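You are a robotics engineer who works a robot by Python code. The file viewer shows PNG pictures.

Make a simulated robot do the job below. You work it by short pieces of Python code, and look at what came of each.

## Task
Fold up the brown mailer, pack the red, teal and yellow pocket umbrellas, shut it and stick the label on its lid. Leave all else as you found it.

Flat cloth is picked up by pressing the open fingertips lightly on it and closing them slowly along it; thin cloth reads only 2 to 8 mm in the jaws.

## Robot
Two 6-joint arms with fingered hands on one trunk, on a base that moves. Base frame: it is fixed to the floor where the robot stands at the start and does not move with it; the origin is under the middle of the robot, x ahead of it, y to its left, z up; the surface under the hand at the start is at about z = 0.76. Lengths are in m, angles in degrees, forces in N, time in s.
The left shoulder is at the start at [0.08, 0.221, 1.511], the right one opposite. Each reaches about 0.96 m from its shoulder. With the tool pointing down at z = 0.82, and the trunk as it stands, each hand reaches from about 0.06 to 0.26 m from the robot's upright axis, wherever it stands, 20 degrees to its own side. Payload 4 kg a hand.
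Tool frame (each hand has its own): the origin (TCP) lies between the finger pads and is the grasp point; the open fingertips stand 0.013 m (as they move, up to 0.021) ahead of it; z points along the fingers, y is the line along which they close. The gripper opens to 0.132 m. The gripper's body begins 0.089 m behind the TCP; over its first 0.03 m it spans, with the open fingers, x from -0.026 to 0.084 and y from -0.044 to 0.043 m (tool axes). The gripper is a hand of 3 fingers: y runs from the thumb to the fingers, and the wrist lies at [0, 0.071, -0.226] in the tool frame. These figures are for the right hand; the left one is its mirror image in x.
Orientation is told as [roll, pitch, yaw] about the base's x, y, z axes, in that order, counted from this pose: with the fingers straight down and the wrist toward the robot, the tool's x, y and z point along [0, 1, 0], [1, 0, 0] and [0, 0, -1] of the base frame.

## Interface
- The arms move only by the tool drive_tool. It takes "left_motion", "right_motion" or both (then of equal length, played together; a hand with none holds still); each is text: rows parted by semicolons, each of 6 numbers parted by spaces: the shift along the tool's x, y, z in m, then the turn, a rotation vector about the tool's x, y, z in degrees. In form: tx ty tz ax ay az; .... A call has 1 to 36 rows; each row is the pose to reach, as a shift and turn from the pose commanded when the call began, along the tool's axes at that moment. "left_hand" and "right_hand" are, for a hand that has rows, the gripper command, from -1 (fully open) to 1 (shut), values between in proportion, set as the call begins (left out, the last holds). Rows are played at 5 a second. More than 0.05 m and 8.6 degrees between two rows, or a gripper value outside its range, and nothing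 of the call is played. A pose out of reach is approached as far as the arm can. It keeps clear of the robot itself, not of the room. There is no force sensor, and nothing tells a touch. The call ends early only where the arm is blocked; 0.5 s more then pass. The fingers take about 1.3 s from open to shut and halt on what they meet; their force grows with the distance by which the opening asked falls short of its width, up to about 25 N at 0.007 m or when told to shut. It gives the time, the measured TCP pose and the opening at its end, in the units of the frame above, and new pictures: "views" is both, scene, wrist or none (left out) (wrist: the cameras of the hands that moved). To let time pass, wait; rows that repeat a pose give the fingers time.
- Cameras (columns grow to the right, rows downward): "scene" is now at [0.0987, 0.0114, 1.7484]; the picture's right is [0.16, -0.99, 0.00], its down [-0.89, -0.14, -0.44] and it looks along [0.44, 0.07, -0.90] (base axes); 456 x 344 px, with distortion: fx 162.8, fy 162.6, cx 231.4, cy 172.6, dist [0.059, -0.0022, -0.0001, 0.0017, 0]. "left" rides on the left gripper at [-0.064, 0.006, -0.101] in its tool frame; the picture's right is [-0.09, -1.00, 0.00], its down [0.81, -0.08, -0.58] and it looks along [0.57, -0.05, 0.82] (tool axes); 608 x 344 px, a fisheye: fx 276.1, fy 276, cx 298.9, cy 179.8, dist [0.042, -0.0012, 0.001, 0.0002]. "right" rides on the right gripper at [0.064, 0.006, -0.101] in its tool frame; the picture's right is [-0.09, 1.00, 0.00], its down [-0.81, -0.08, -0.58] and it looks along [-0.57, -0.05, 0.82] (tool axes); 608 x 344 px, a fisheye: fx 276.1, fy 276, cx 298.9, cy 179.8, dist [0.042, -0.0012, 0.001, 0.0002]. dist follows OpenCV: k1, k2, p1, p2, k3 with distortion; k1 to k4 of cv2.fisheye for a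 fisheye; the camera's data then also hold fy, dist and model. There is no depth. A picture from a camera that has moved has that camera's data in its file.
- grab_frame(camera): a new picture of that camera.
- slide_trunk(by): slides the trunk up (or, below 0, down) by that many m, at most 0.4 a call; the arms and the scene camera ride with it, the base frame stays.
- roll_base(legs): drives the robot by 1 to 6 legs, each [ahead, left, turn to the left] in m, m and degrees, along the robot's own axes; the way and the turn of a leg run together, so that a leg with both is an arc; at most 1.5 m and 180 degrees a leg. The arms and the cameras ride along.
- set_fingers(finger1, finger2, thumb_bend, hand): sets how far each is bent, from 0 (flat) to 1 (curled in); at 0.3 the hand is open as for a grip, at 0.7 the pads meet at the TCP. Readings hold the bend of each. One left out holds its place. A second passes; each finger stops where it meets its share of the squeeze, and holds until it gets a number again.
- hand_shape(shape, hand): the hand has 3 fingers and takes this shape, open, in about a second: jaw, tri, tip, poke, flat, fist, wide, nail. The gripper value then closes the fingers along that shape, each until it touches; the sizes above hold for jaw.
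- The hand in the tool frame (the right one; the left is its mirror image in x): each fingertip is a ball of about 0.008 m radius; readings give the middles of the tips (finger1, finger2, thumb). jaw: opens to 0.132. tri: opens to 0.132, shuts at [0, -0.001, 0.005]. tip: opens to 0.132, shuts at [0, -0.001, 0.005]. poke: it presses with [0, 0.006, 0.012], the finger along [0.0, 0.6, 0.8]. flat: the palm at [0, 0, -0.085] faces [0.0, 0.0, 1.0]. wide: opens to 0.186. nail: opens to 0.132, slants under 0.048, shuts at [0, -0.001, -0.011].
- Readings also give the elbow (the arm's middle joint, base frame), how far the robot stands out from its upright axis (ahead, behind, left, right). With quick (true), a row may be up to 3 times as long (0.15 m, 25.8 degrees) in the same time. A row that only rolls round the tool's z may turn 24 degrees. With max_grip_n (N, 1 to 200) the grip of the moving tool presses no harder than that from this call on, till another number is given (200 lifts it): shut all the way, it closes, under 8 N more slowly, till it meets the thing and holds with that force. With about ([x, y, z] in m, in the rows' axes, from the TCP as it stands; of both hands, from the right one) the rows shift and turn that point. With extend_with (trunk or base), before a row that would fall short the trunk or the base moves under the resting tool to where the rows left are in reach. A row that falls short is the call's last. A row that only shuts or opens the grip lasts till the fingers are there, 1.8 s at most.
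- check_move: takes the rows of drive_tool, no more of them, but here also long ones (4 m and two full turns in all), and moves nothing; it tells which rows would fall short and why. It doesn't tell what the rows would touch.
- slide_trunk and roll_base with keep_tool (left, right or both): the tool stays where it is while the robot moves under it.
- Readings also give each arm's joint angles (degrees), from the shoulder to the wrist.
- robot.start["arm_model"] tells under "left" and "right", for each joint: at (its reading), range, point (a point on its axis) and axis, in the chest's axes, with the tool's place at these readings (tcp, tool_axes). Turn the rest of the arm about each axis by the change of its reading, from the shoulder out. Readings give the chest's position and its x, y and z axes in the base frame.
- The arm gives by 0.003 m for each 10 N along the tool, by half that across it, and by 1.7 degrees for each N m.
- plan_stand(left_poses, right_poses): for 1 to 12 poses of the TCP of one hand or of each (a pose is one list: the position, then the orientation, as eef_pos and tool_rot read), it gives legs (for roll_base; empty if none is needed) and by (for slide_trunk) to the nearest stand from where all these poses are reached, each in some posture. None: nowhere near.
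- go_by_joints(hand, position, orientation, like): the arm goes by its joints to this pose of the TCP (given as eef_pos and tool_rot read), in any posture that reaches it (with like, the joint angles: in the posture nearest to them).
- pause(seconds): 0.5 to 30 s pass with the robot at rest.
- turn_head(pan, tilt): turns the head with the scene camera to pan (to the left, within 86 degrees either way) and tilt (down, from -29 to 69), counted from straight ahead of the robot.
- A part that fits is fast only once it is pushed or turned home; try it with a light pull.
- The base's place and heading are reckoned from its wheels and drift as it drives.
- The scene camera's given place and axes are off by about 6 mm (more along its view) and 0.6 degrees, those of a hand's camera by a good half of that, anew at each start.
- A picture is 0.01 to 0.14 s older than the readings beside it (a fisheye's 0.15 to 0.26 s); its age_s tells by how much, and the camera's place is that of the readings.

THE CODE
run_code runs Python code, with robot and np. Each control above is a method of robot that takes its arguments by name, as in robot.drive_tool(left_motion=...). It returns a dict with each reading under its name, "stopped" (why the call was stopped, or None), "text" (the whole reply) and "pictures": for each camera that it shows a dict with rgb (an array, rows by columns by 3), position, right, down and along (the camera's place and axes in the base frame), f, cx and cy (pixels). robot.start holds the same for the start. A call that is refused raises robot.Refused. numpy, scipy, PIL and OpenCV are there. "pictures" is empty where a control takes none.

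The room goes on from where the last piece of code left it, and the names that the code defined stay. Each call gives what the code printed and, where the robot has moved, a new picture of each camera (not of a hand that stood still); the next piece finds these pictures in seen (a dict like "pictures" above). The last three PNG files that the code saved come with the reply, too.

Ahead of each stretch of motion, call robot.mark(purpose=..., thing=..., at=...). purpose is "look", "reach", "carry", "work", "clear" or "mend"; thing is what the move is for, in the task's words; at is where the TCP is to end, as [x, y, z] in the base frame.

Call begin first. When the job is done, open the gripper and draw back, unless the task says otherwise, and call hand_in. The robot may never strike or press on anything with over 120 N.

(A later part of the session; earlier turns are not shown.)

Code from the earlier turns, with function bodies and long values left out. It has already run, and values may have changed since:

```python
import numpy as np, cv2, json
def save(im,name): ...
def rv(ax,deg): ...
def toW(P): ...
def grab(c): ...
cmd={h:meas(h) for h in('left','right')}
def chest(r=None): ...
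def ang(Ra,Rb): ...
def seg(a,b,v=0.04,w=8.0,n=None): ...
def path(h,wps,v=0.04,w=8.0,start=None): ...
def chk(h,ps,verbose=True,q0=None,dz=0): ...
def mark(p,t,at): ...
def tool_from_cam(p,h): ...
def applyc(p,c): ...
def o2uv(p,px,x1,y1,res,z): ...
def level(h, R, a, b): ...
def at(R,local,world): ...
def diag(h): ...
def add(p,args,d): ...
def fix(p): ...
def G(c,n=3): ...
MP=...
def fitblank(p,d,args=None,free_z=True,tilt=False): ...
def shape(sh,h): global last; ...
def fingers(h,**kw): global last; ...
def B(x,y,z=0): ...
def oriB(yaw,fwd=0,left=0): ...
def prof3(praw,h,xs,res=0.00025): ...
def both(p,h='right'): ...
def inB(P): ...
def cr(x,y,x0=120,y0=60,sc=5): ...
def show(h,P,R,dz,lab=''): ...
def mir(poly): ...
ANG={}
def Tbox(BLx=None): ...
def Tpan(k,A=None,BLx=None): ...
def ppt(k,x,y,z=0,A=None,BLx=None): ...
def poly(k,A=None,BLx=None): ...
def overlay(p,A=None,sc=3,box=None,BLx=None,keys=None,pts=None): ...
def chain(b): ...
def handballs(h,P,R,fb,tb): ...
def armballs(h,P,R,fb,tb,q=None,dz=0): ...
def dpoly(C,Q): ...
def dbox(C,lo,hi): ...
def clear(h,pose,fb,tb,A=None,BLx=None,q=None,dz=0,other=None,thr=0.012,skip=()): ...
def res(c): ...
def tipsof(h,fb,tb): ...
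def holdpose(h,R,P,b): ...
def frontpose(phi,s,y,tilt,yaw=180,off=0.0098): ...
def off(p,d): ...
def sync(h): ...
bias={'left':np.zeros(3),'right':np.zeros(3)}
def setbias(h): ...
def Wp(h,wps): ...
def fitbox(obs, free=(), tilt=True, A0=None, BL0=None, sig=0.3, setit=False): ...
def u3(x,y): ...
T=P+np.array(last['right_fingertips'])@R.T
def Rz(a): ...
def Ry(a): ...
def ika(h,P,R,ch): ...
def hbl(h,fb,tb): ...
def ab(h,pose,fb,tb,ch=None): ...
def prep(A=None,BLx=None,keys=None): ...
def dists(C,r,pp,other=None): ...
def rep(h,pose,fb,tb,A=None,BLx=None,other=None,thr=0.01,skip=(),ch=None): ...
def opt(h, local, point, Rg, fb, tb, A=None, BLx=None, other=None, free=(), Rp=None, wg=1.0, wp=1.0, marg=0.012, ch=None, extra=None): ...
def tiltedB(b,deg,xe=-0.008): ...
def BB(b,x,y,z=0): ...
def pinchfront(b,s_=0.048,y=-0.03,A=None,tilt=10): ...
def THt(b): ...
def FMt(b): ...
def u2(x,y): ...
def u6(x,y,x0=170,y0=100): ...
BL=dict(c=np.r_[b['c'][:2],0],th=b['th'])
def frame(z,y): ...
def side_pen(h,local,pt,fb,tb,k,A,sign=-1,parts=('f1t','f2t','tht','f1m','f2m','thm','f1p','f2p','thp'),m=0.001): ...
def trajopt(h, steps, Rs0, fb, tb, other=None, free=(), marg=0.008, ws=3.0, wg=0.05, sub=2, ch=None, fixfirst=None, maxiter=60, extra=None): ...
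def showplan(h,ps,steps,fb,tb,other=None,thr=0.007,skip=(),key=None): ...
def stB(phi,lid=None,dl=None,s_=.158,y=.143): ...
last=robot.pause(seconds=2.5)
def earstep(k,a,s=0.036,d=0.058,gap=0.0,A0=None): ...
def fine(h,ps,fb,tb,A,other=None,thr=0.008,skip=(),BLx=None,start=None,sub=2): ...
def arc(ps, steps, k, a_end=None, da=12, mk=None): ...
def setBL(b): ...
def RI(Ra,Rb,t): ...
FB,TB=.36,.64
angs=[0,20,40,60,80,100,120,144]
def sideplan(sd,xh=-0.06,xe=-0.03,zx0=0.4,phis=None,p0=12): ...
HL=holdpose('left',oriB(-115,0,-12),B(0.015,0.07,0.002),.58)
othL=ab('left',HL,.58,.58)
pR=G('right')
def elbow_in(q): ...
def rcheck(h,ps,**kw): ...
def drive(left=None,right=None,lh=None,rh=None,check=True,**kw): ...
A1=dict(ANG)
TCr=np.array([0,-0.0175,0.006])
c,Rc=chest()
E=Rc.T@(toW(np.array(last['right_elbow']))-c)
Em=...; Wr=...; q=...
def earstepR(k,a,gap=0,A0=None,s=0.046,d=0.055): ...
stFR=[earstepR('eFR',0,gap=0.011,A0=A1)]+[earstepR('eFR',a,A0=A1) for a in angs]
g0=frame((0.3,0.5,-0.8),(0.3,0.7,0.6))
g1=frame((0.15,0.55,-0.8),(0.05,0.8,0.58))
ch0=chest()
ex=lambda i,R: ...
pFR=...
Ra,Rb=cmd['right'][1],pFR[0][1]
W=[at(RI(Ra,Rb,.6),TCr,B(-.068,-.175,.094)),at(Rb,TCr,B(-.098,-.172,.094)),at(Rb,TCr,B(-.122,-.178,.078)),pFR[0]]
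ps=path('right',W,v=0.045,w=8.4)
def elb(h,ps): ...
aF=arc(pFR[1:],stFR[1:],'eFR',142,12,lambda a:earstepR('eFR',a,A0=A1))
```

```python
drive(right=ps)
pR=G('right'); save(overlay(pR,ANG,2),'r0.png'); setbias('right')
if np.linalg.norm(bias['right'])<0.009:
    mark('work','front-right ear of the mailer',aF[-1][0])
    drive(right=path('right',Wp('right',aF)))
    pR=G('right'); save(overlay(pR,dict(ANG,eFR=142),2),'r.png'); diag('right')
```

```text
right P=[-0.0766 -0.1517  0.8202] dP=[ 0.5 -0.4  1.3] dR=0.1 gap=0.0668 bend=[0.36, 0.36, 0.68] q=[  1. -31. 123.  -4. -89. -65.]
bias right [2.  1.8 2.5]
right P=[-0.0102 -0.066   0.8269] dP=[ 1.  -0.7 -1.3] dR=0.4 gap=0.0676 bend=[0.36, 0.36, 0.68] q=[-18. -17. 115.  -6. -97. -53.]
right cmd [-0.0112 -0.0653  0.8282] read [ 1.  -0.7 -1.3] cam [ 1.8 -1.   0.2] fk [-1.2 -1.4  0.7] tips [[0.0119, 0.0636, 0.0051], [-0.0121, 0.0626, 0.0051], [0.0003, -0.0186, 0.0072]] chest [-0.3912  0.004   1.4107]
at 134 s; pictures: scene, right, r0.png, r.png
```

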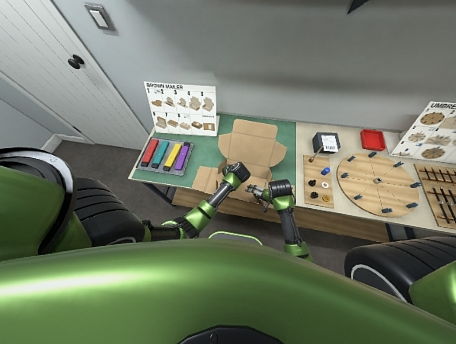

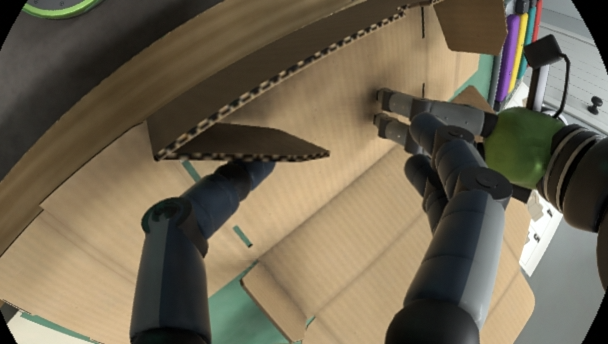

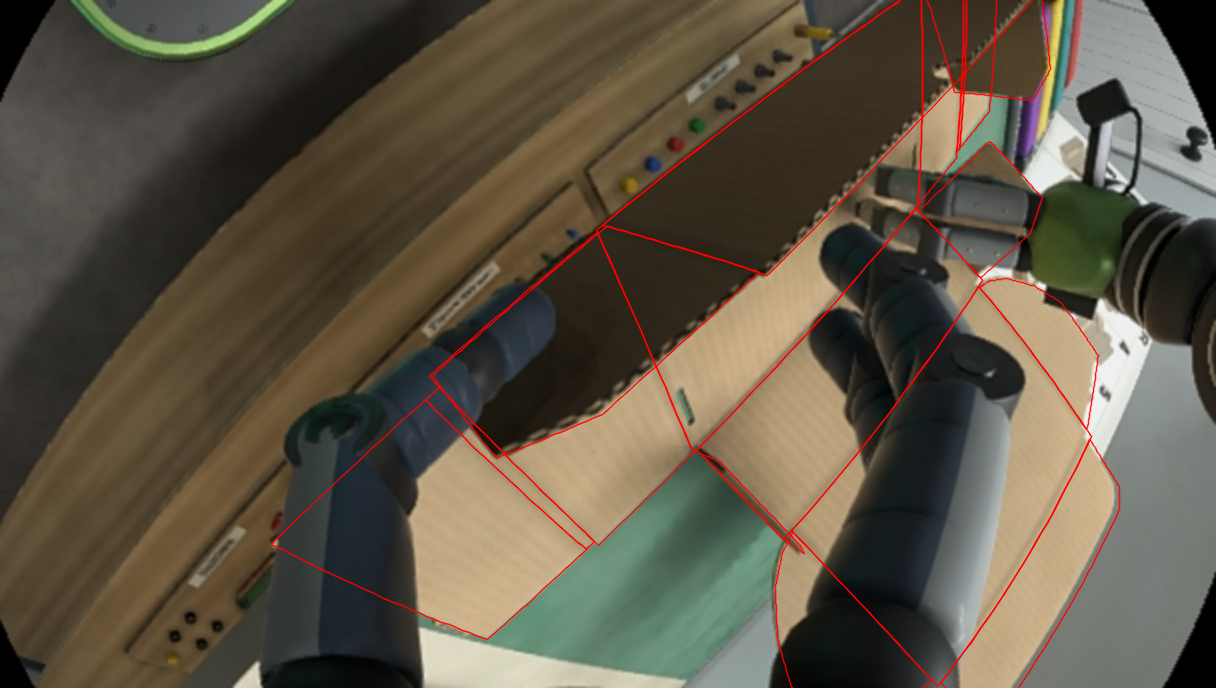

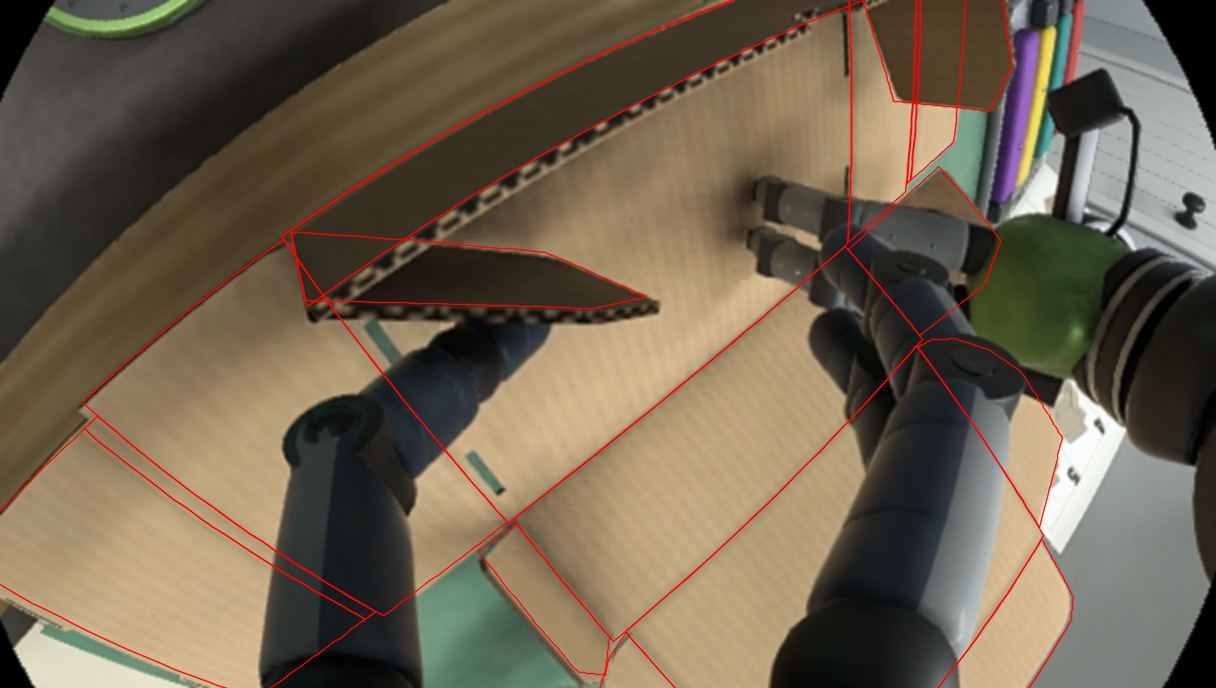

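```python
ANG.update(eFR=80,front=80); bias['right']=np.array([.0015,0,.001])
FMr=np.array([0,0.0631,0.0051])
SP=sideplan('R',p0=7,zx0=0.38)
Rh=SP[0][0][1]; Ra=cmd['right'][1]; print(ang(Ra,Rh))
hook=off(SP[0][0],[0,0,-0.007]); pre=at(Rh,FMr,B(-.082,-.322,-.014))
W=[at(RI(Ra,Rh,.0),TCr,B(-.025,-.10,.058)),at(RI(Ra,Rh,.04),TCr,B(-.003,-.125,.062)),at(RI(Ra,Rh,.12),TCr,B(0.0,-.165,.06)),at(RI(Ra,Rh,.4),TCr,B(-.015,-.25,.04)),at(RI(Ra,Rh,.75),TCr,B(-.045,-.325,.022)),at(Rh,TCr,B(-.082,-.338,-.025)),pre]
ps=path('right',Wp('right',W),v=0.045,w=8.4)
fine('right',ps+[hook],FB,TB,ANG,othL,thr=0.012,sub=2); elb('right',ps); chk('right',ps)
```

```text
47.55000302269919
0 0.5 eFR:thm=-8 eFR:thp=2 q=[-16, -15, 114, -6, -97, -55]
0 1.0 eFR:thm=-8 eFR:thp=3 q=[-14, -13, 113, -6, -98, -57]
1 0.5 eFR:thm=-7 eFR:tht=3 q=[-11, -12, 112, -5, -98, -60]
1 1.0 eFR:thm=1 eFR:tht=1 q=[-7, -11, 112, -4, -97, -63]
2 0.5 eFR:tht=7 q=[-2, -12, 112, -2, -95, -68]
11 1.0  q=[63, 13, 31, 36, -75, -147] OVER 0.011
12 0.5 iR:f1t=8 iR:f2t=10 q=[59, 9, 36, 38, -75, -144] OVER 0.006
12 1.0 iR:f1m=5 iR:f1t=7 iR:f2m=5 iR:f2t=6 table:f2t=4 q=[54, 7, 39, 40, -73, -141] OVER 0.001
[(0.031, -0.233), (0.041, -0.227), (0.032, -0.22), (0.024, -0.211), (0.026, -0.203), (0.035, -0.199), (0.054, -0.202), (0.077, -0.224), (0.086, -0.239), (0.097, -0.265), (0.109, -0.288), (0.131, -0.329)]
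right 12 rows; ik err 0.0001 min [ -14.  -14.   31.   -6.  -98. -147.] max [ 64.  13. 113.  36. -76. -57.] end [  63.   13.   31.   36.  -76. -147.] maxstep 19.0
at 134 s; pictures: none, as the robot has not moved
```

```python
SP=sideplan('R',p0=16,zx0=0.45,xh=-0.063)
Rh=SP[0][0][1]
hook=off(SP[0][0],[0,0,-0.011]); pre=at(Rh,FMr,B(-.08,-.316,-.012))
W=[at(RI(Ra,Rh,.0),TCr,B(-.022,-.10,.058)),at(RI(Ra,Rh,.05),TCr,B(0.002,-.128,.06)),at(RI(Ra,Rh,.15),TCr,B(0.005,-.17,.055)),at(RI(Ra,Rh,.45),TCr,B(-.005,-.25,.035)),at(RI(Ra,Rh,.8),TCr,B(-.045,-.325,.02)),at(Rh,TCr,B(-.08,-.345,-.025)),pre]
ps=path('right',Wp('right',W),v=0.045,w=8.4)
fine('right',ps+[hook],FB,TB,ANG,othL,thr=0.012,sub=2); elb('right',ps); chk('right',ps)
elb('right',[s_[0] for s_ in SP])
r=rcheck('right',ps+[hook]+[s_[0] for s_ in SP][1:])
```

```text
0 0.5 eFR:thm=-7 eFR:thp=2 q=[-16, -15, 114, -6, -97, -55]
0 1.0 eFR:thm=-8 eFR:thp=2 q=[-14, -13, 112, -6, -98, -57]
1 0.5 eFR:thm=-6 eFR:tht=2 q=[-10, -12, 112, -5, -97, -61]
1 1.0 eFR:thm=6 eFR:tht=6 q=[-7, -11, 111, -4, -96, -64]
6 1.0 table:thm=11 q=[45, -12, 97, 24, -87, -112]
12 0.5 iR:f1t=10 iR:f2t=9 q=[59, 0, 56, 35, -73, -138]
12 1.0 iR:f1m=7 iR:f1t=10 iR:f2m=5 iR:f2t=7 table:f2t=8 q=[55, -2, 56, 36, -71, -136]
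[(0.034, -0.233), (0.044, -0.226), (0.033, -0.219), (0.026, -0.208), (0.034, -0.2), (0.039, -0.195), (0.05, -0.196), (0.063, -0.205), (0.071, -0.213), (0.08, -0.229), (0.087, -0.243), (0.097, -0.263)]
right 12 rows; ik err 0.0001 min [ -14.  -14.   55.   -6.  -98. -140.] max [ 64.   1. 112.  33. -76. -57.] end [  63.    1.   55.   33.  -76. -140.] maxstep 12.0
[(0.086, -0.237), (0.081, -0.229), (0.076, -0.221), (0.07, -0.215), (0.065, -0.21), (0.062, -0.208), (0.06, -0.208), (0.059, -0.209), (0.06, -0.212), (0.063, -0.215), (0.068, -0.218), (0.06, -0.216), (0.054, -0.215), (0.049, -0.216), (0.046, -0.218), (0.046, -0.22), (0.049, -0.223), (0.058, -0.225), (0.069, -0.224), (0.08, -0.22), (0.086, -0.218), (0.082, -0.219), (0.074, -0.223)]
check: ['every row is in reach', 'right fingertips at the last pose, as now bent (base frame): [[0.524, 0.063, 0.814], [0.544, 0.05, 0.813], [0.494, -0.011, 0.791]]']
at 134 s; pictures: scene
```

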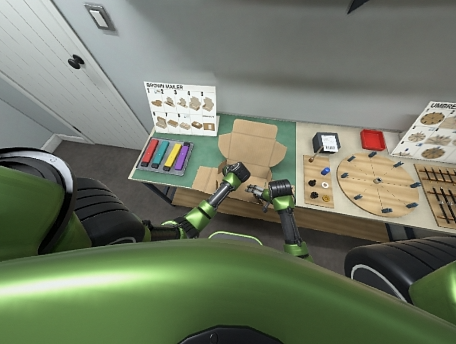

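```python
mark('reach','right side wall of the mailer',hook[0])
drive(right=ps); diag('right')
pR=G('right'); save(overlay(pR,ANG,2,pts=[np.array([-.008,y,.761]) for y in np.arange(-.36,0,.03)]),'r.png')
```

```text
right P=[-0.0587 -0.3177  0.6898] dP=[ 1.   0.2 -0.3] dR=0.3 gap=0.0671 bend=[0.36, 0.36, 0.68] q=[  63.    1.   56.   33.  -76. -140.]
right cmd [-0.0596 -0.3179  0.6901] read [ 1.   0.2 -0.3] cam [1.7 1.  0.5] fk [-0.7  0.   0.1] tips [[0.0119, 0.0636, 0.0051], [-0.0121, 0.0626, 0.0051], [0.0001, -0.0175, 0.0073]] chest [-0.391   0.0026  1.4098]
at 137 s; pictures: scene, right, r.png
```

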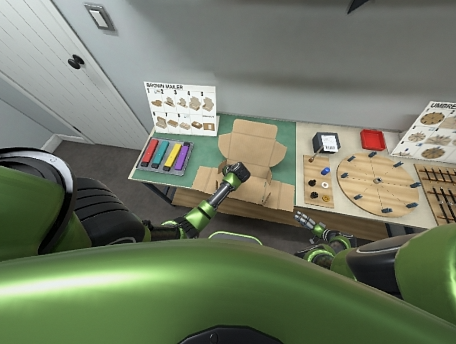

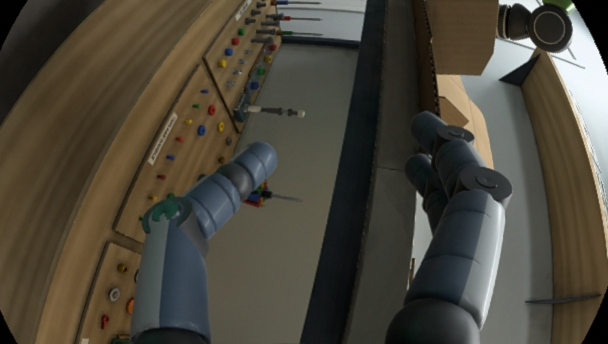

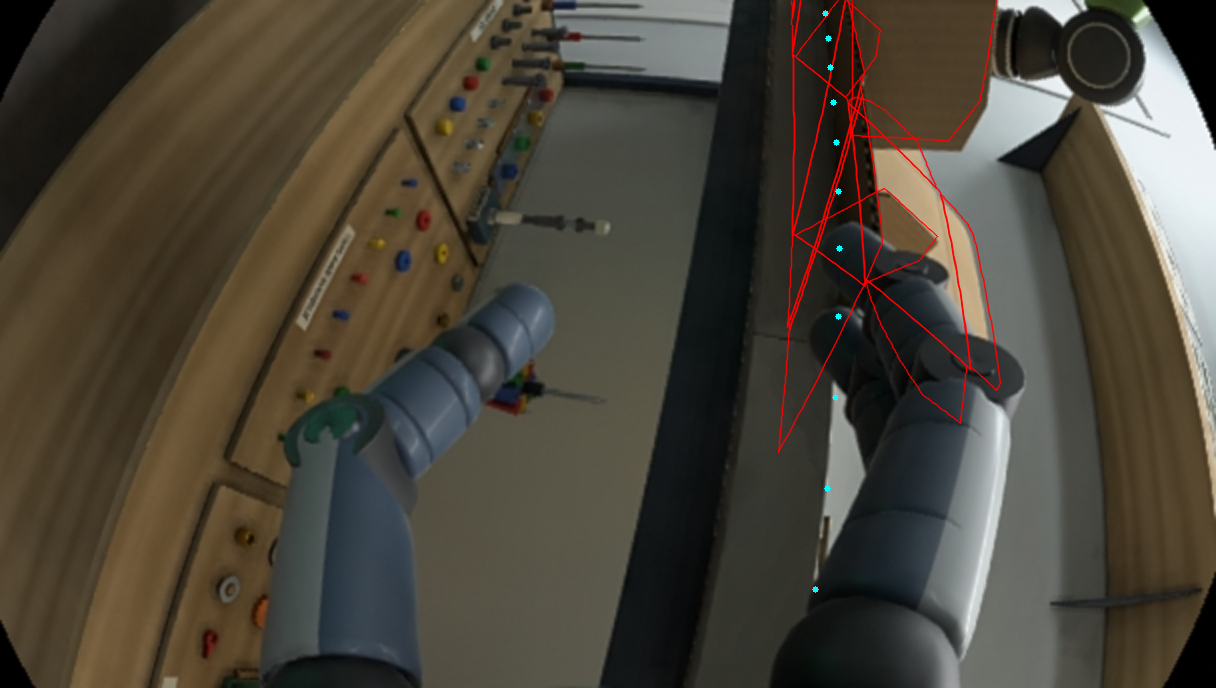

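```python
mark('work','right side wall of the mailer',SP[10][0][0])
ps=path('right',Wp('right',[hook]+[s_[0] for s_ in SP[1:11]]),v=0.03)
drive(right=ps); diag('right')
A=SP[10][1]
pR=G('right');pS=G('scene');pL=G('left')
save(overlay(pR,A,2),'r.png');save(overlay(pS,A,6,box=(180,100,320,220)),'s.png');save(overlay(pL,A,2),'l.png')
```

```text
right P=[ 0.0061 -0.148   0.8432] dP=[ 1.   0.2 -0.6] dR=0.5 gap=0.0766 bend=[0.31, 0.36, 0.68] q=[  24.   -8.   94.   32.  -97. -108.]
right cmd [ 0.0051 -0.1482  0.8438] read [ 1.   0.2 -0.6] cam [1.5 2.  1. ] fk [-0.8 -0.6  0.8] tips [[0.0121, 0.0736, 0.0029], [-0.012, 0.0633, 0.0064], [0.0001, -0.0175, 0.0073]] chest [-0.3908  0.0028  1.4098]
at 141 s; pictures: scene, right, r.png, s.png, l.png
```

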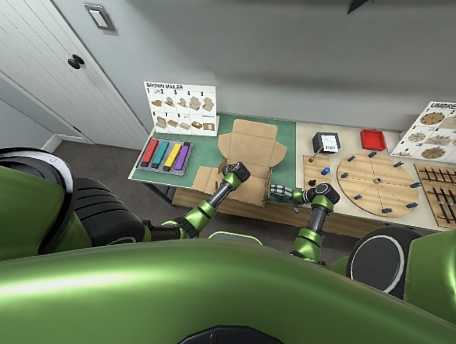

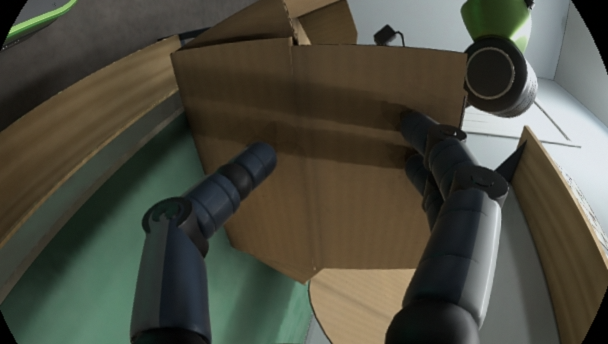

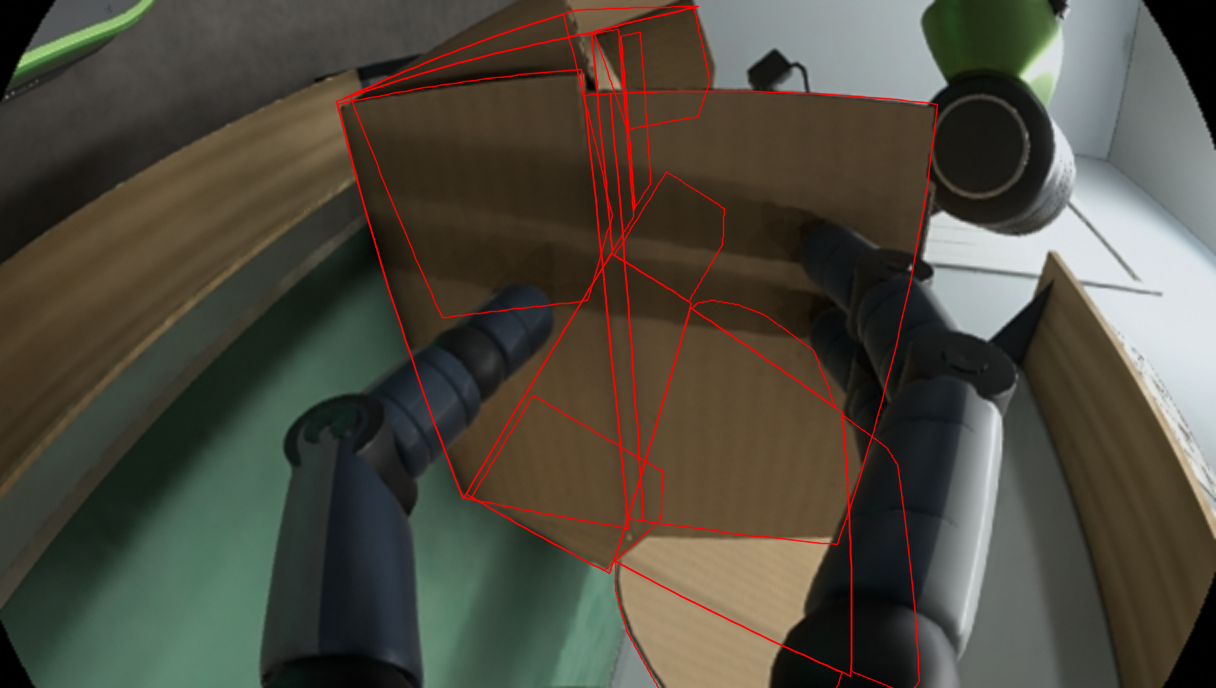

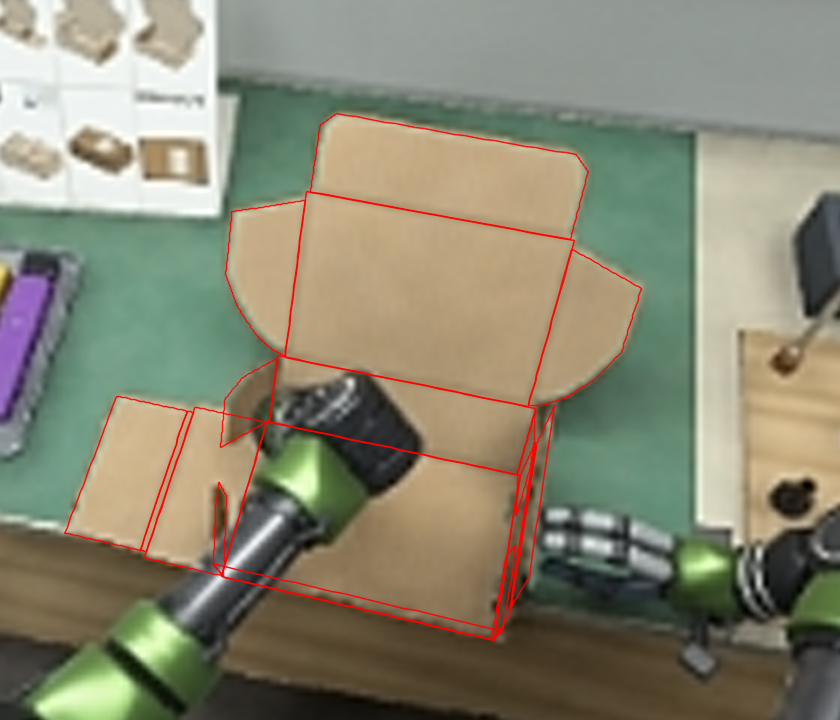

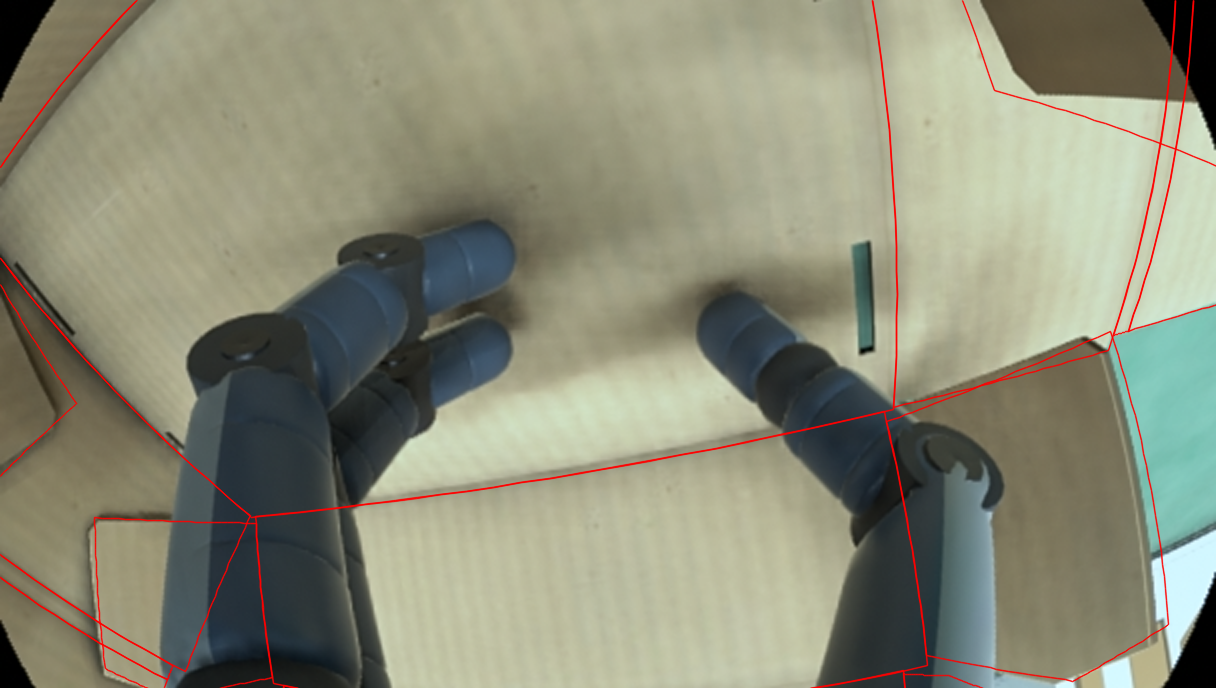

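```python
ims=[]
for i in range(3):
    r=robot.grab_frame(camera='right'); print(r['time'] if 'time' in r else None,r.get('right_fingertips'),r.get('right_bend')); ims.append(r['pictures']['right']['rgb'][80:220,360:540])
save(cv2.resize(np.concatenate(ims,1),None,fx=2.5,fy=2.5,interpolation=cv2.INTER_CUBIC),'r.png'); print(r['text'][:300])
```

```text
None None None
None None None
None None None
taken
at 141 s; pictures: r.png
```

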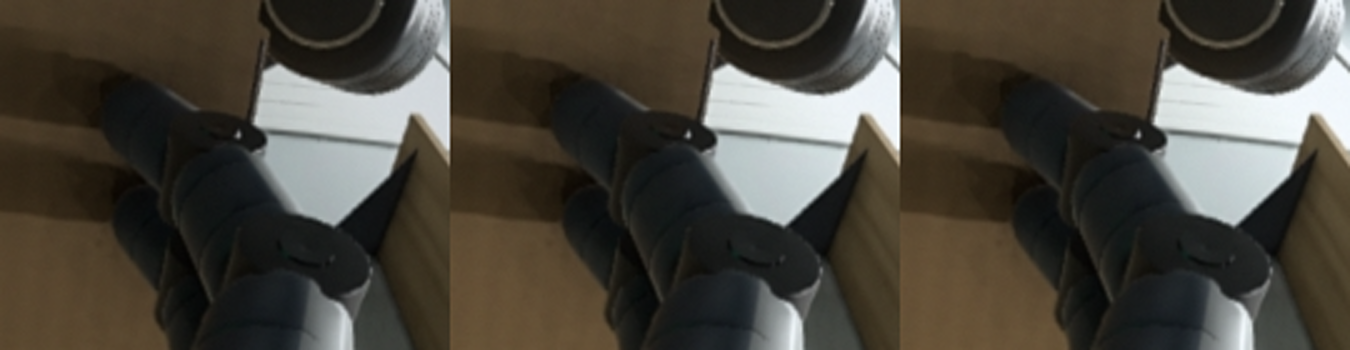

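```python
def AAs(sd,o,phi,base=None):
    A=dict(base or ANG); A['o'+sd]=o; A['s'+sd]=A['i'+sd]=phi/2
    t=np.clip((o-40)/50,0,1)
    for k in('eB'+sd,'eF'+sd): A[k]=A.get(k,0)*(1-t)+90*t
    return A
def frs(sd,p,zx):
    sg=-1 if sd=='R' else 1; p=np.radians(p); return frame((zx,-sg*np.cos(p),-np.sin(p)),(0,-sg*np.sin(p),np.cos(p)))
def rollplan(sd,xe,phis,FM,TC_):
    sg=-1 if sd=='R' else 1; out=[]; sep=np.linalg.norm(FM-TC_)
    for phi in phis:
        A=AAs(sd,90,phi); rf=np.interp(phi,[0,30,60,90,115],[.058,.058,.059,.061,.061]); tu=np.interp(phi,[0,30,60,90,115],[-.033,-.019,-.012,-.0100,-.0105])
        F=ppt('i'+sd,xe,sg*(0.2145+rf),-0.0095,A); fu=0.131-sg*inB(F)[1]; p=np.degrees(np.arcsin(np.clip((fu-tu)/sep,-1,1)))
        out.append((at(frs(sd,p,0.12*min(1,phi/80)),FM,F),A))
    return out
RP=rollplan('R',-0.03,np.linspace(0,115,13)[1:],FMr,TCr)
for p,A in RP: print(round(2*A['sR']),'F',inB(p[0]+p[1]@FMr).round(3),'T',inB(p[0]+p[1]@TCr).round(3),'pitch %.0f'%np.degrees(np.arcsin(-p[1][2,2])),rep('right',p,FB,TB,A,None,othL,0.006))
for zx in(.15,.25,.35):
  for pt in(85,92):
    p=at(frs('R',pt,zx),[0,0,.005],B(-.025,-.1278,.024)); print(zx,pt,rep('right',p,.68,.68,dict(AAs('R',90,180),front=90),None,othL,0.012,skip=('oR','iR','eFR')))
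```

```text
10 F [-0.03  -0.13   0.142] T [-0.03  -0.159  0.067] pitch 21 iR:f1t=1 iR:f2t=2 q=[20, -9, 99, 28, -97, -103]
19 F [-0.03  -0.12   0.141] T [-0.03  -0.154  0.068] pitch 26 iR:f1t=1 iR:f2t=2 q=[17, -11, 103, 24, -96, -99]
29 F [-0.03  -0.11   0.139] T [-0.03  -0.15   0.069] pitch 30 iR:f1t=1 iR:f2t=2 q=[14, -12, 106, 20, -95, -95]
38 F [-0.03  -0.1    0.135] T [-0.03  -0.147  0.069] pitch 36 iR:f1t=1 iR:f2t=2 q=[10, -13, 110, 14, -95, -91]
48 F [-0.03  -0.091  0.129] T [-0.03  -0.145  0.069] pitch 42 iR:f1t=1 iR:f2t=3 q=[5, -13, 112, 7, -96, -86]
58 F [-0.03  -0.083  0.122] T [-0.03  -0.143  0.068] pitch 48 iR:f1t=1 iR:f2t=3 oR:tht=5 q=[0, -13, 114, 1, -97, -81]
67 F [-0.03  -0.076  0.114] T [-0.03  -0.142  0.068] pitch 55 iR:f1t=1 iR:f2t=3 oR:tht=4 q=[-6, -13, 115, -6, -99, -77]
77 F [-0.03  -0.071  0.105] T [-0.03  -0.141  0.067] pitch 61 iR:f1t=1 iR:f2t=3 oR:tht=3 q=[-12, -13, 115, -13, -101, -72]
86 F [-0.03  -0.067  0.095] T [-0.03  -0.141  0.064] pitch 67 eFR:tht=6 iR:f1t=1 iR:f2t=3 oR:tht=3 q=[-16, -11, 114, -19, -104, -70]
96 F [-0.03  -0.065  0.085] T [-0.03  -0.141  0.059] pitch 71 eFR:tht=6 iR:f1t=1 iR:f2t=3 oR:tht=3 q=[-19, -11, 112, -23, -105, -68]
105 F [-0.03  -0.064  0.074] T [-0.03  -0.141  0.049] pitch 71 eFR:tht=6 iR:f1t=1 iR:f2t=3 oR:tht=3 q=[-20, -11, 111, -23, -104, -67]
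115 F [-0.03  -0.066  0.063] T [-0.03  -0.141  0.034] pitch 68 eFR:tht=6 iR:f1t=1 iR:f2t=3 oR:tht=3 q=[-17, -11, 109, -20, -99, -67]
0.15 85 arm:wrist=-3 q=[-27, -7, 101, -35, -106, -60]
0.15 92 arm:fore=12 arm:wrist=-31 q=[-31, -5, 97, -40, -110, -59]
0.25 85 arm:wrist=3 q=[-30, -10, 103, -36, -103, -55]
0.25 92 arm:fore=25 arm:wrist=-22 q=[-34, -7, 99, -42, -107, -54]
0.35 85 arm:wrist=12 q=[-32, -12, 104, -39, -100, -50]
0.35 92 arm:wrist=-9 base:f1t=12 q=[-36, -10, 101, -44, -105, -49]
at 141 s; pictures: none, as the robot has not moved
```

```python
bias['right']=np.array([.0015,.0015,.001])
mark('work','roll the right inner wall over',RP[-1][0][0])
drive(right=path('right',Wp('right',[s_[0] for s_ in RP[:8]]),v=0.03)); diag('right')
A=RP[7][1]
pR=G('right');pS=G('scene');pL=G('left')
save(overlay(pR,A,2),'r.png');save(overlay(pS,A,6,box=(180,100,320,220)),'s.png');save(overlay(pL,A,2,box=(0,0,250,344)),'l.png')
```

```text
right P=[ 0.0074 -0.1147  0.8433] dP=[0.4 0.  1.7] dR=0.3 gap=0.0713 bend=[0.34, 0.37, 0.68] q=[ -11.  -13.  116.  -13. -101.  -73.]
right cmd [ 0.0071 -0.1147  0.8416] read [0.4 0.  1.7] cam [ 2.3 -0.2  4.8] fk [-1.4 -1.   3.8] tips [[0.0123, 0.0675, 0.0035], [-0.0123, 0.0629, 0.0061], [0.0001, -0.0175, 0.0073]] chest [-0.3915  0.0035  1.4108]
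at 143 s; pictures: scene, right, r.png, s.png, l.png
```

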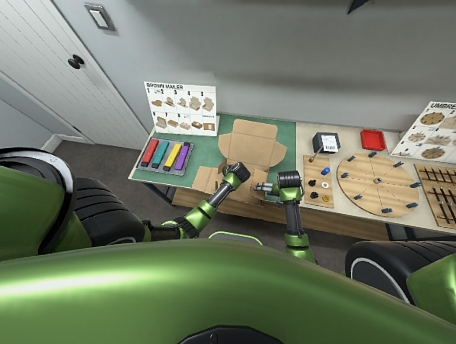

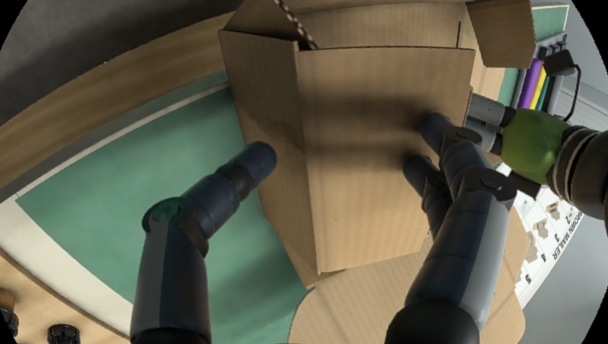

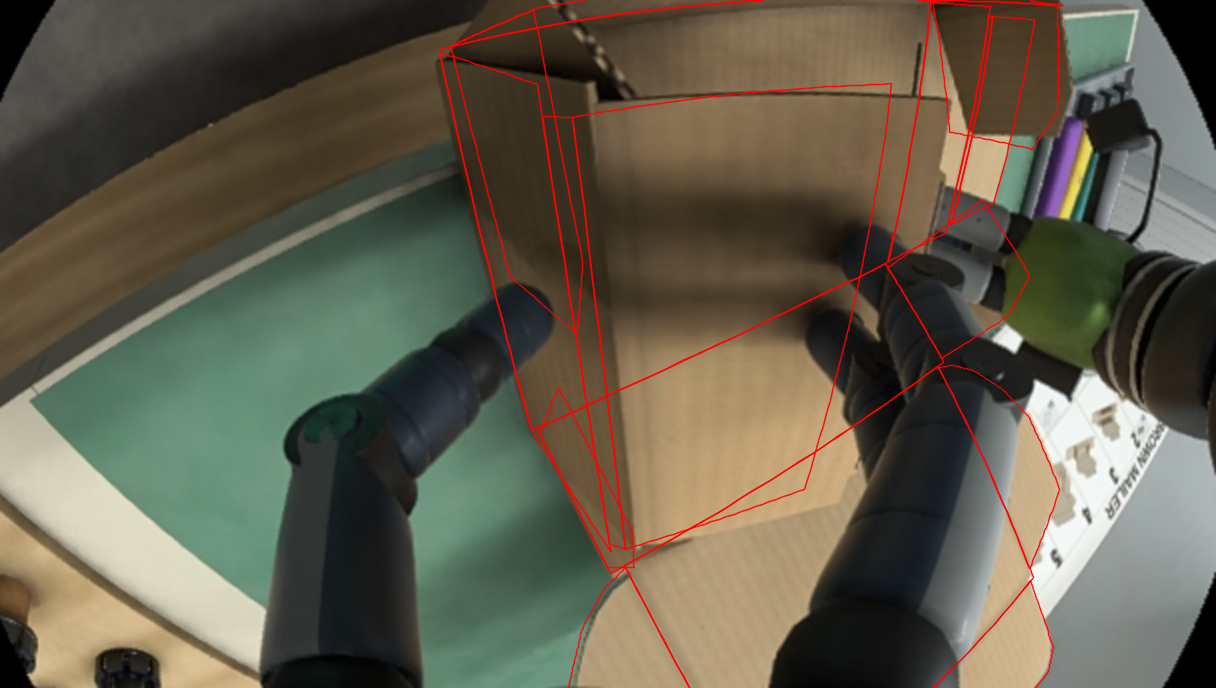

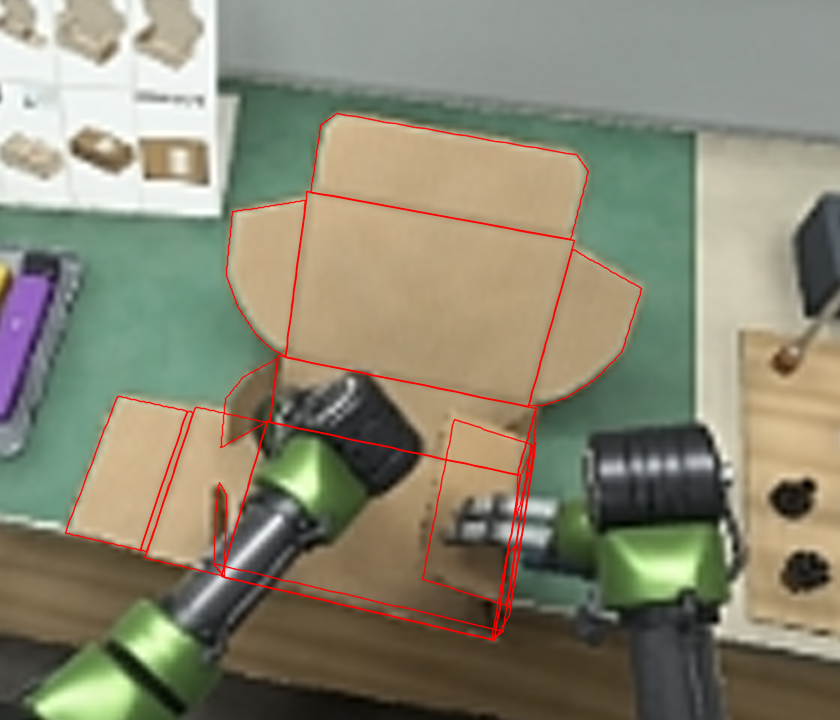

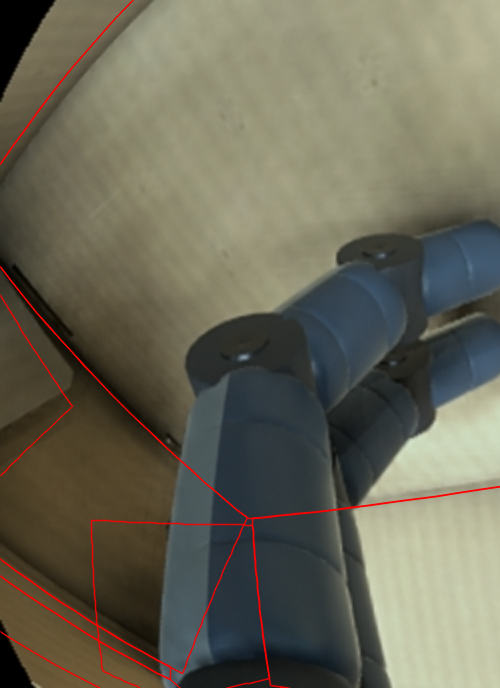

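```python
ob=[(pR,'base',(-.085,-.131),u2(437,60)),(pR,'oR',(-.085,-.208),u2(591,82)),(pR,'iR',(-.0785,-.291),u2(950,99)),(pR,'iR',(.0785,-.291),u2(840,502)),(pR,'oR',(.085,-.208),u2(634,548)),(pR,'base',(.085,-.131),u2(532,436)),(pR,'base',MP['slitFL'],u2(932,5)),(pR,'back',(.163,-.128),u2(612,572)),(pR,'eFL',MP['eFLo'] if 'eFLo' in MP else (-.089,.207),u2(968,134)),(pR,'front',(-.163,.128),u2(1061,3))]
b,A2=fitbox(ob,('oR','sR','iR','back','front','eFL'),tilt=False,A0=A)
def bright(im,g=0.6): return (255*(im/255.)**g).astype(np.uint8)
save(bright(cv2.resize(pR['rgb'][0:310,190:500],None,fx=3.5,fy=3.5,interpolation=cv2.INTER_CUBIC)),'r.png')
save(bright(cv2.resize(pL['rgb'][100:344,0:220],None,fx=3.5,fy=3.5,interpolation=cv2.INTER_CUBIC)),'l.png')
```

```text
c [0.0506 0.0124 0.0021] th -4.3 tilt [ 0.  -0.2] {'oR': 98.3, 'sR': 53.8, 'iR': 4.2, 'back': 52.1, 'front': 76.5, 'eFL': 70.1} res [2.  0.4 1.  1.6 1.8 0.3 1.1 3.  1.7 1.8]
at 143 s; pictures: r.png, l.png
```

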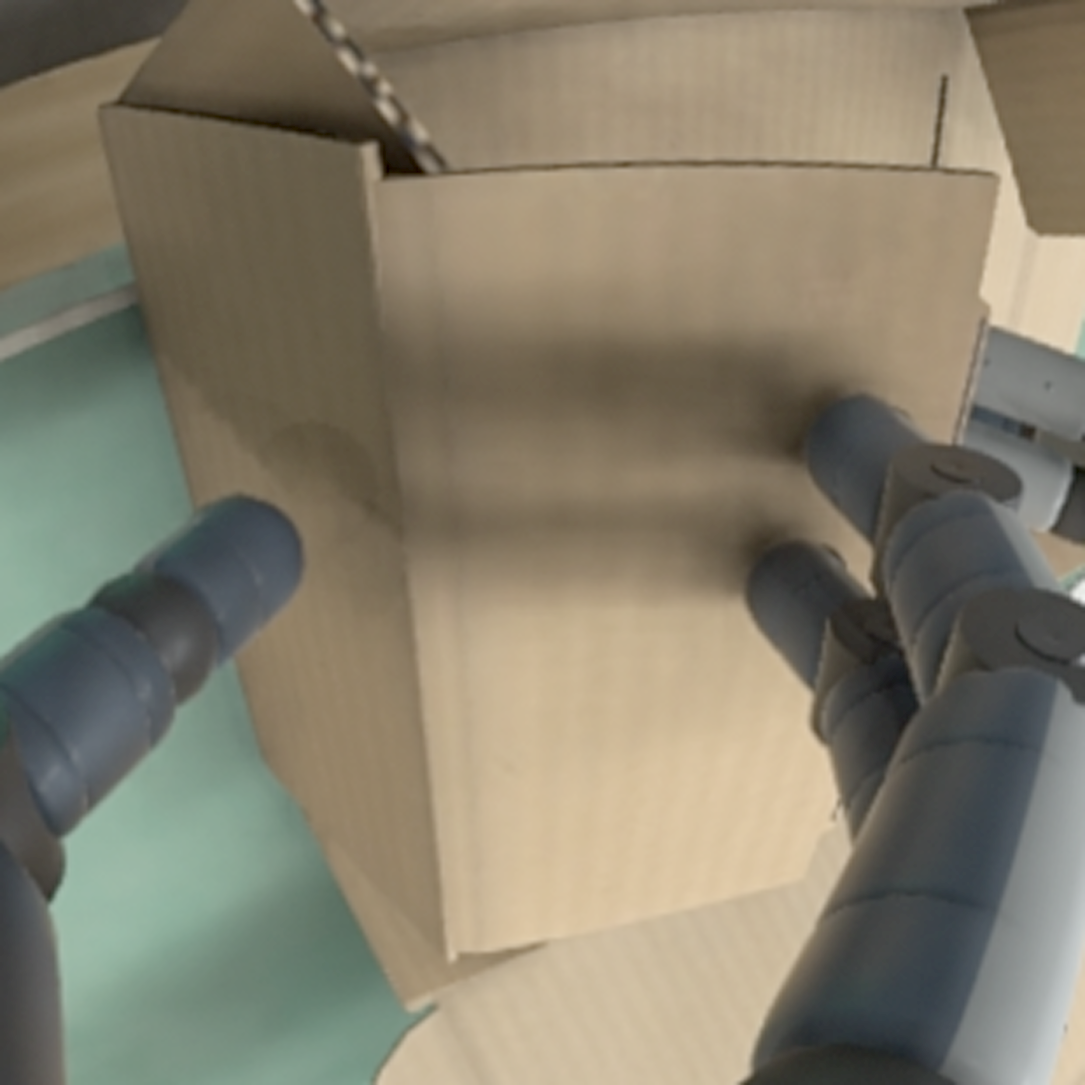

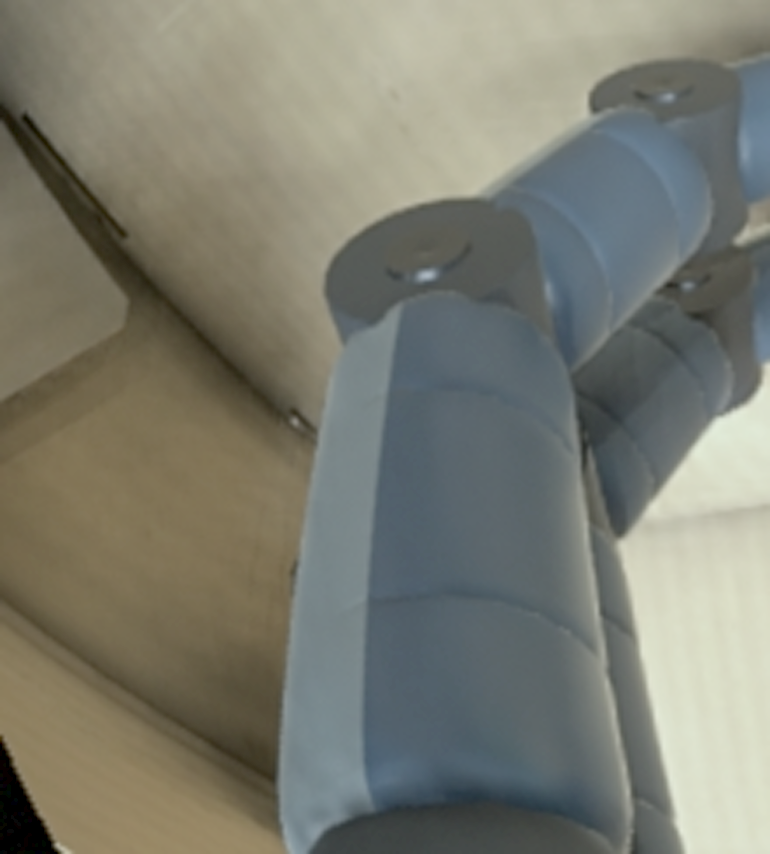

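```python
Pm=tool_from_cam(grab('right'),'right'); Fnow=Pm[0]+Pm[1]@np.array([0.012,0.0675,0.0035])
Ti=np.linalg.inv(Tpan('iR',A2,b)); fl=(Ti@np.r_[Fnow,1])[:3]; print('finger on panel',fl.round(4))
A3=dict(A2,oR=89,sR=60,iR=4); Fnew=ppt('iR',*fl,A3,b); print('shift',(Fnew-Fnow).round(4))
ob=[(pL,'eBL',MP['eBLo'],u2(1092,336))]
A=dict(ANG,**{k:A2[k] for k in('oR','sR','iR')}); A.update(back=56,eBL=66,eFL=72,front=79,eBR=125,eFR=110)
pL=G('left'); save(overlay(pL,A,2,keys=['eBL','eFL','back','base']),'l.png')
def earpinch(A,tilt,s=0.043,d=0.05,k='eBL'):
    T=Tpan(k,A); n=T[:3,2]; up_=T[:3,0]; out=T[:3,1]   # n: inner face normal, up_: along the hinge, out: away from the hinge
    z=-up_*np.cos(np.radians(tilt))-out*np.sin(np.radians(tilt)); R=np.stack([np.cross(n,z),n,z],1)
    return at(R,[0,0,.005],ppt(k,.086+s,.128+d,-0.001,A))
othRn=ab('right',off(cmd['right'],Fnew-Fnow),FB,TB)
for tilt in(15,22,30):
  for al in(56,90):
    AA=dict(A,back=al); p=earpinch(AA,tilt)
    print(tilt,al,'z',p[1][:,2].round(2),'y',p[1][:,1].round(2),rep('left',p,.68,.68,AA,None,othRn,0.018,skip=('eBL',)))
```

```text
finger on panel [-0.0425 -0.2689 -0.0094]
shift [-0.0011 -0.0144  0.0037]
15 56 z [-0.35 -0.08 -0.93] y [-0.4  -0.89  0.23]  q=[-13, 21, 72, -30, -99, -113]
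15 90 z [ 0.23 -0.12 -0.97] y [-0.47 -0.88  0.  ]  q=[-18, -6, 101, -38, -75, -93]
22 56 z [-0.25 -0.13 -0.96] y [-0.4  -0.89  0.23]  q=[-13, 17, 79, -28, -97, -110]
22 90 z [ 0.33 -0.18 -0.93] y [-0.47 -0.88  0.  ]  q=[-17, -9, 103, -38, -68, -88]
30 56 z [-0.12 -0.2  -0.97] y [-0.4  -0.89  0.23]  q=[-12, 12, 87, -26, -93, -107]
30 90 z [ 0.44 -0.24 -0.87] y [-0.47 -0.88  0.  ]  q=[-15, -14, 104, -39, -59, -82]
at 143 s; pictures: l.png
```

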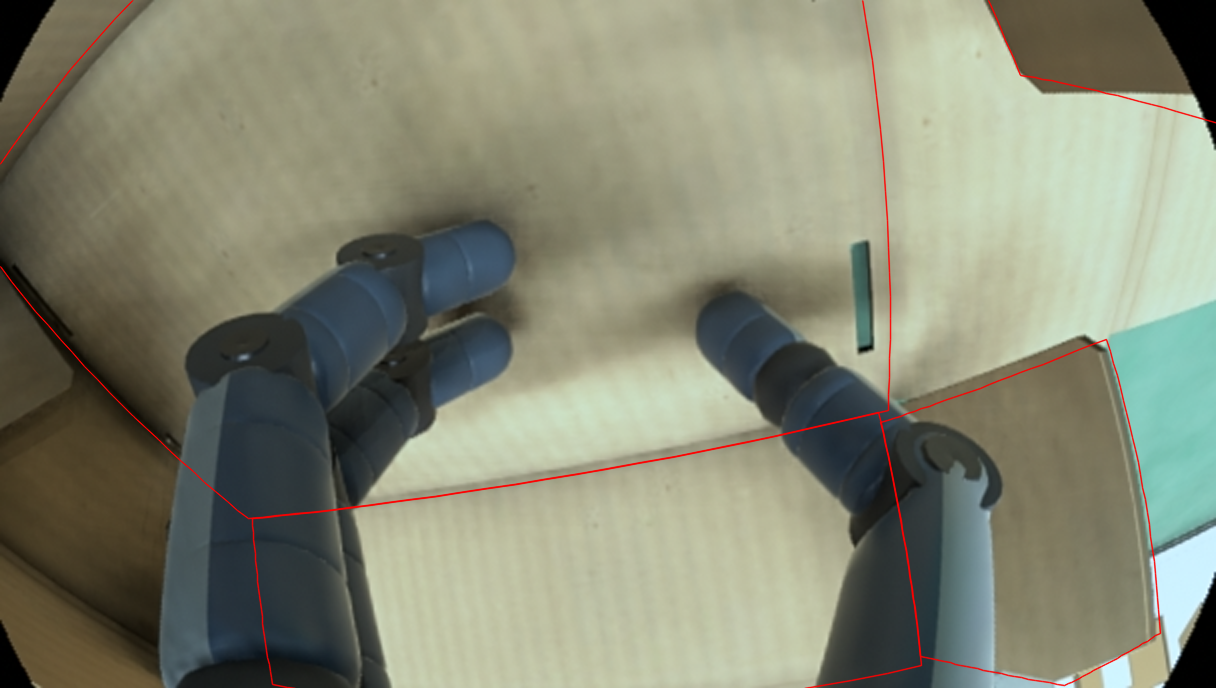

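```python
ANG.update(back=56,eBL=67,eFL=72,front=79,oR=90,sR=60,iR=4,eBR=120,eFR=100)
# right: fingertips 13 mm outward, the thumb kept near the wall
P0,Ra=cmd['right']; F0=P0+Ra@FMr; d=rv([0,0,1],BL['th'])@np.array([0,-0.013,0.002])
Rn=frs('R',52,0.115); pn=at(Rn,FMr,F0+d); print(inB(pn[0]+bias['right']+Rn@TCr),inB(pn[0]+bias['right']+Rn@FMr))
mark('mend','right side wall back to upright',pn[0])
drive(right=seg(cmd['right'],pn,n=2))
EP=earpinch(ANG,22); Ra=cmd['left'][1]
W=[(HL[0]+[0,0,.03],Ra),(B(.035,.085,.085),RI(Ra,EP[1],.4)),(EP[0]-EP[1][:,2]*.055+[0,-.015,0],EP[1]),(EP[0]-EP[1][:,2]*.035,EP[1]),EP]
ps=path('left',Wp('left',W),v=0.035,w=8)
othR=ab('right',cmd['right'],FB,TB)
fine('left',ps,.58,.58,ANG,othR,thr=0.01,skip=('base','table')); elb('left',ps)
```

```text
[-0.02989718 -0.14663171  0.05687832] [-0.03       -0.08366851  0.1072052 ]
right P=[ 0.0083 -0.1223  0.8354] dP=[1.8 0.1 1.6] dR=0.1 gap=0.0687 bend=[0.35, 0.36, 0.68] q=[ -2. -15. 114.  -3. -94. -79.]
3 1.0 eBL:thm=7 eBL:tht=8 q=[-20, 10, 93, -32, -100, -105]
4 0.5 eBL:thm=10 eBL:tht=4 q=[-18, 13, 91, -31, -101, -107]
4 1.0 eBL:tht=2 q=[-16, 15, 89, -31, -102, -109]
7 1.0  q=[-13, 17, 79, -29, -97, -109]
[(0.111, 0.2), (0.128, 0.194), (0.148, 0.188), (0.175, 0.184), (0.204, 0.182), (0.234, 0.183), (0.226, 0.188), (0.218, 0.188)]
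at 144 s; pictures: scene, right
```

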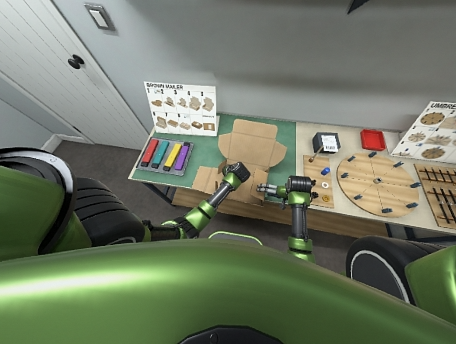

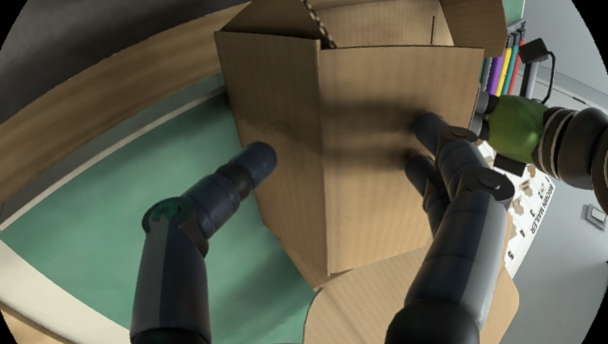

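```python
pR=G('right');pL=G('left')
save(overlay(pR,ANG,2),'r.png');save(bright(overlay(pL,ANG,2,box=(0,0,250,344))),'l.png')
W=[(HL[0]+[0,0,.03],Ra),(B(.03,.07,.095),RI(Ra,EP[1],.4)),(EP[0]-EP[1][:,2]*.058+[-.005,-.03,0],EP[1]),(EP[0]-EP[1][:,2]*.042,EP[1]),EP]
ps=path('left',Wp('left',W),v=0.04,w=8)
fine('left',ps,.58,.58,ANG,othR,thr=0.012,skip=('base','table'))
```

```text
8 1.0  q=[-13, 17, 79, -29, -97, -109]
at 144 s; pictures: r.png, l.png
```

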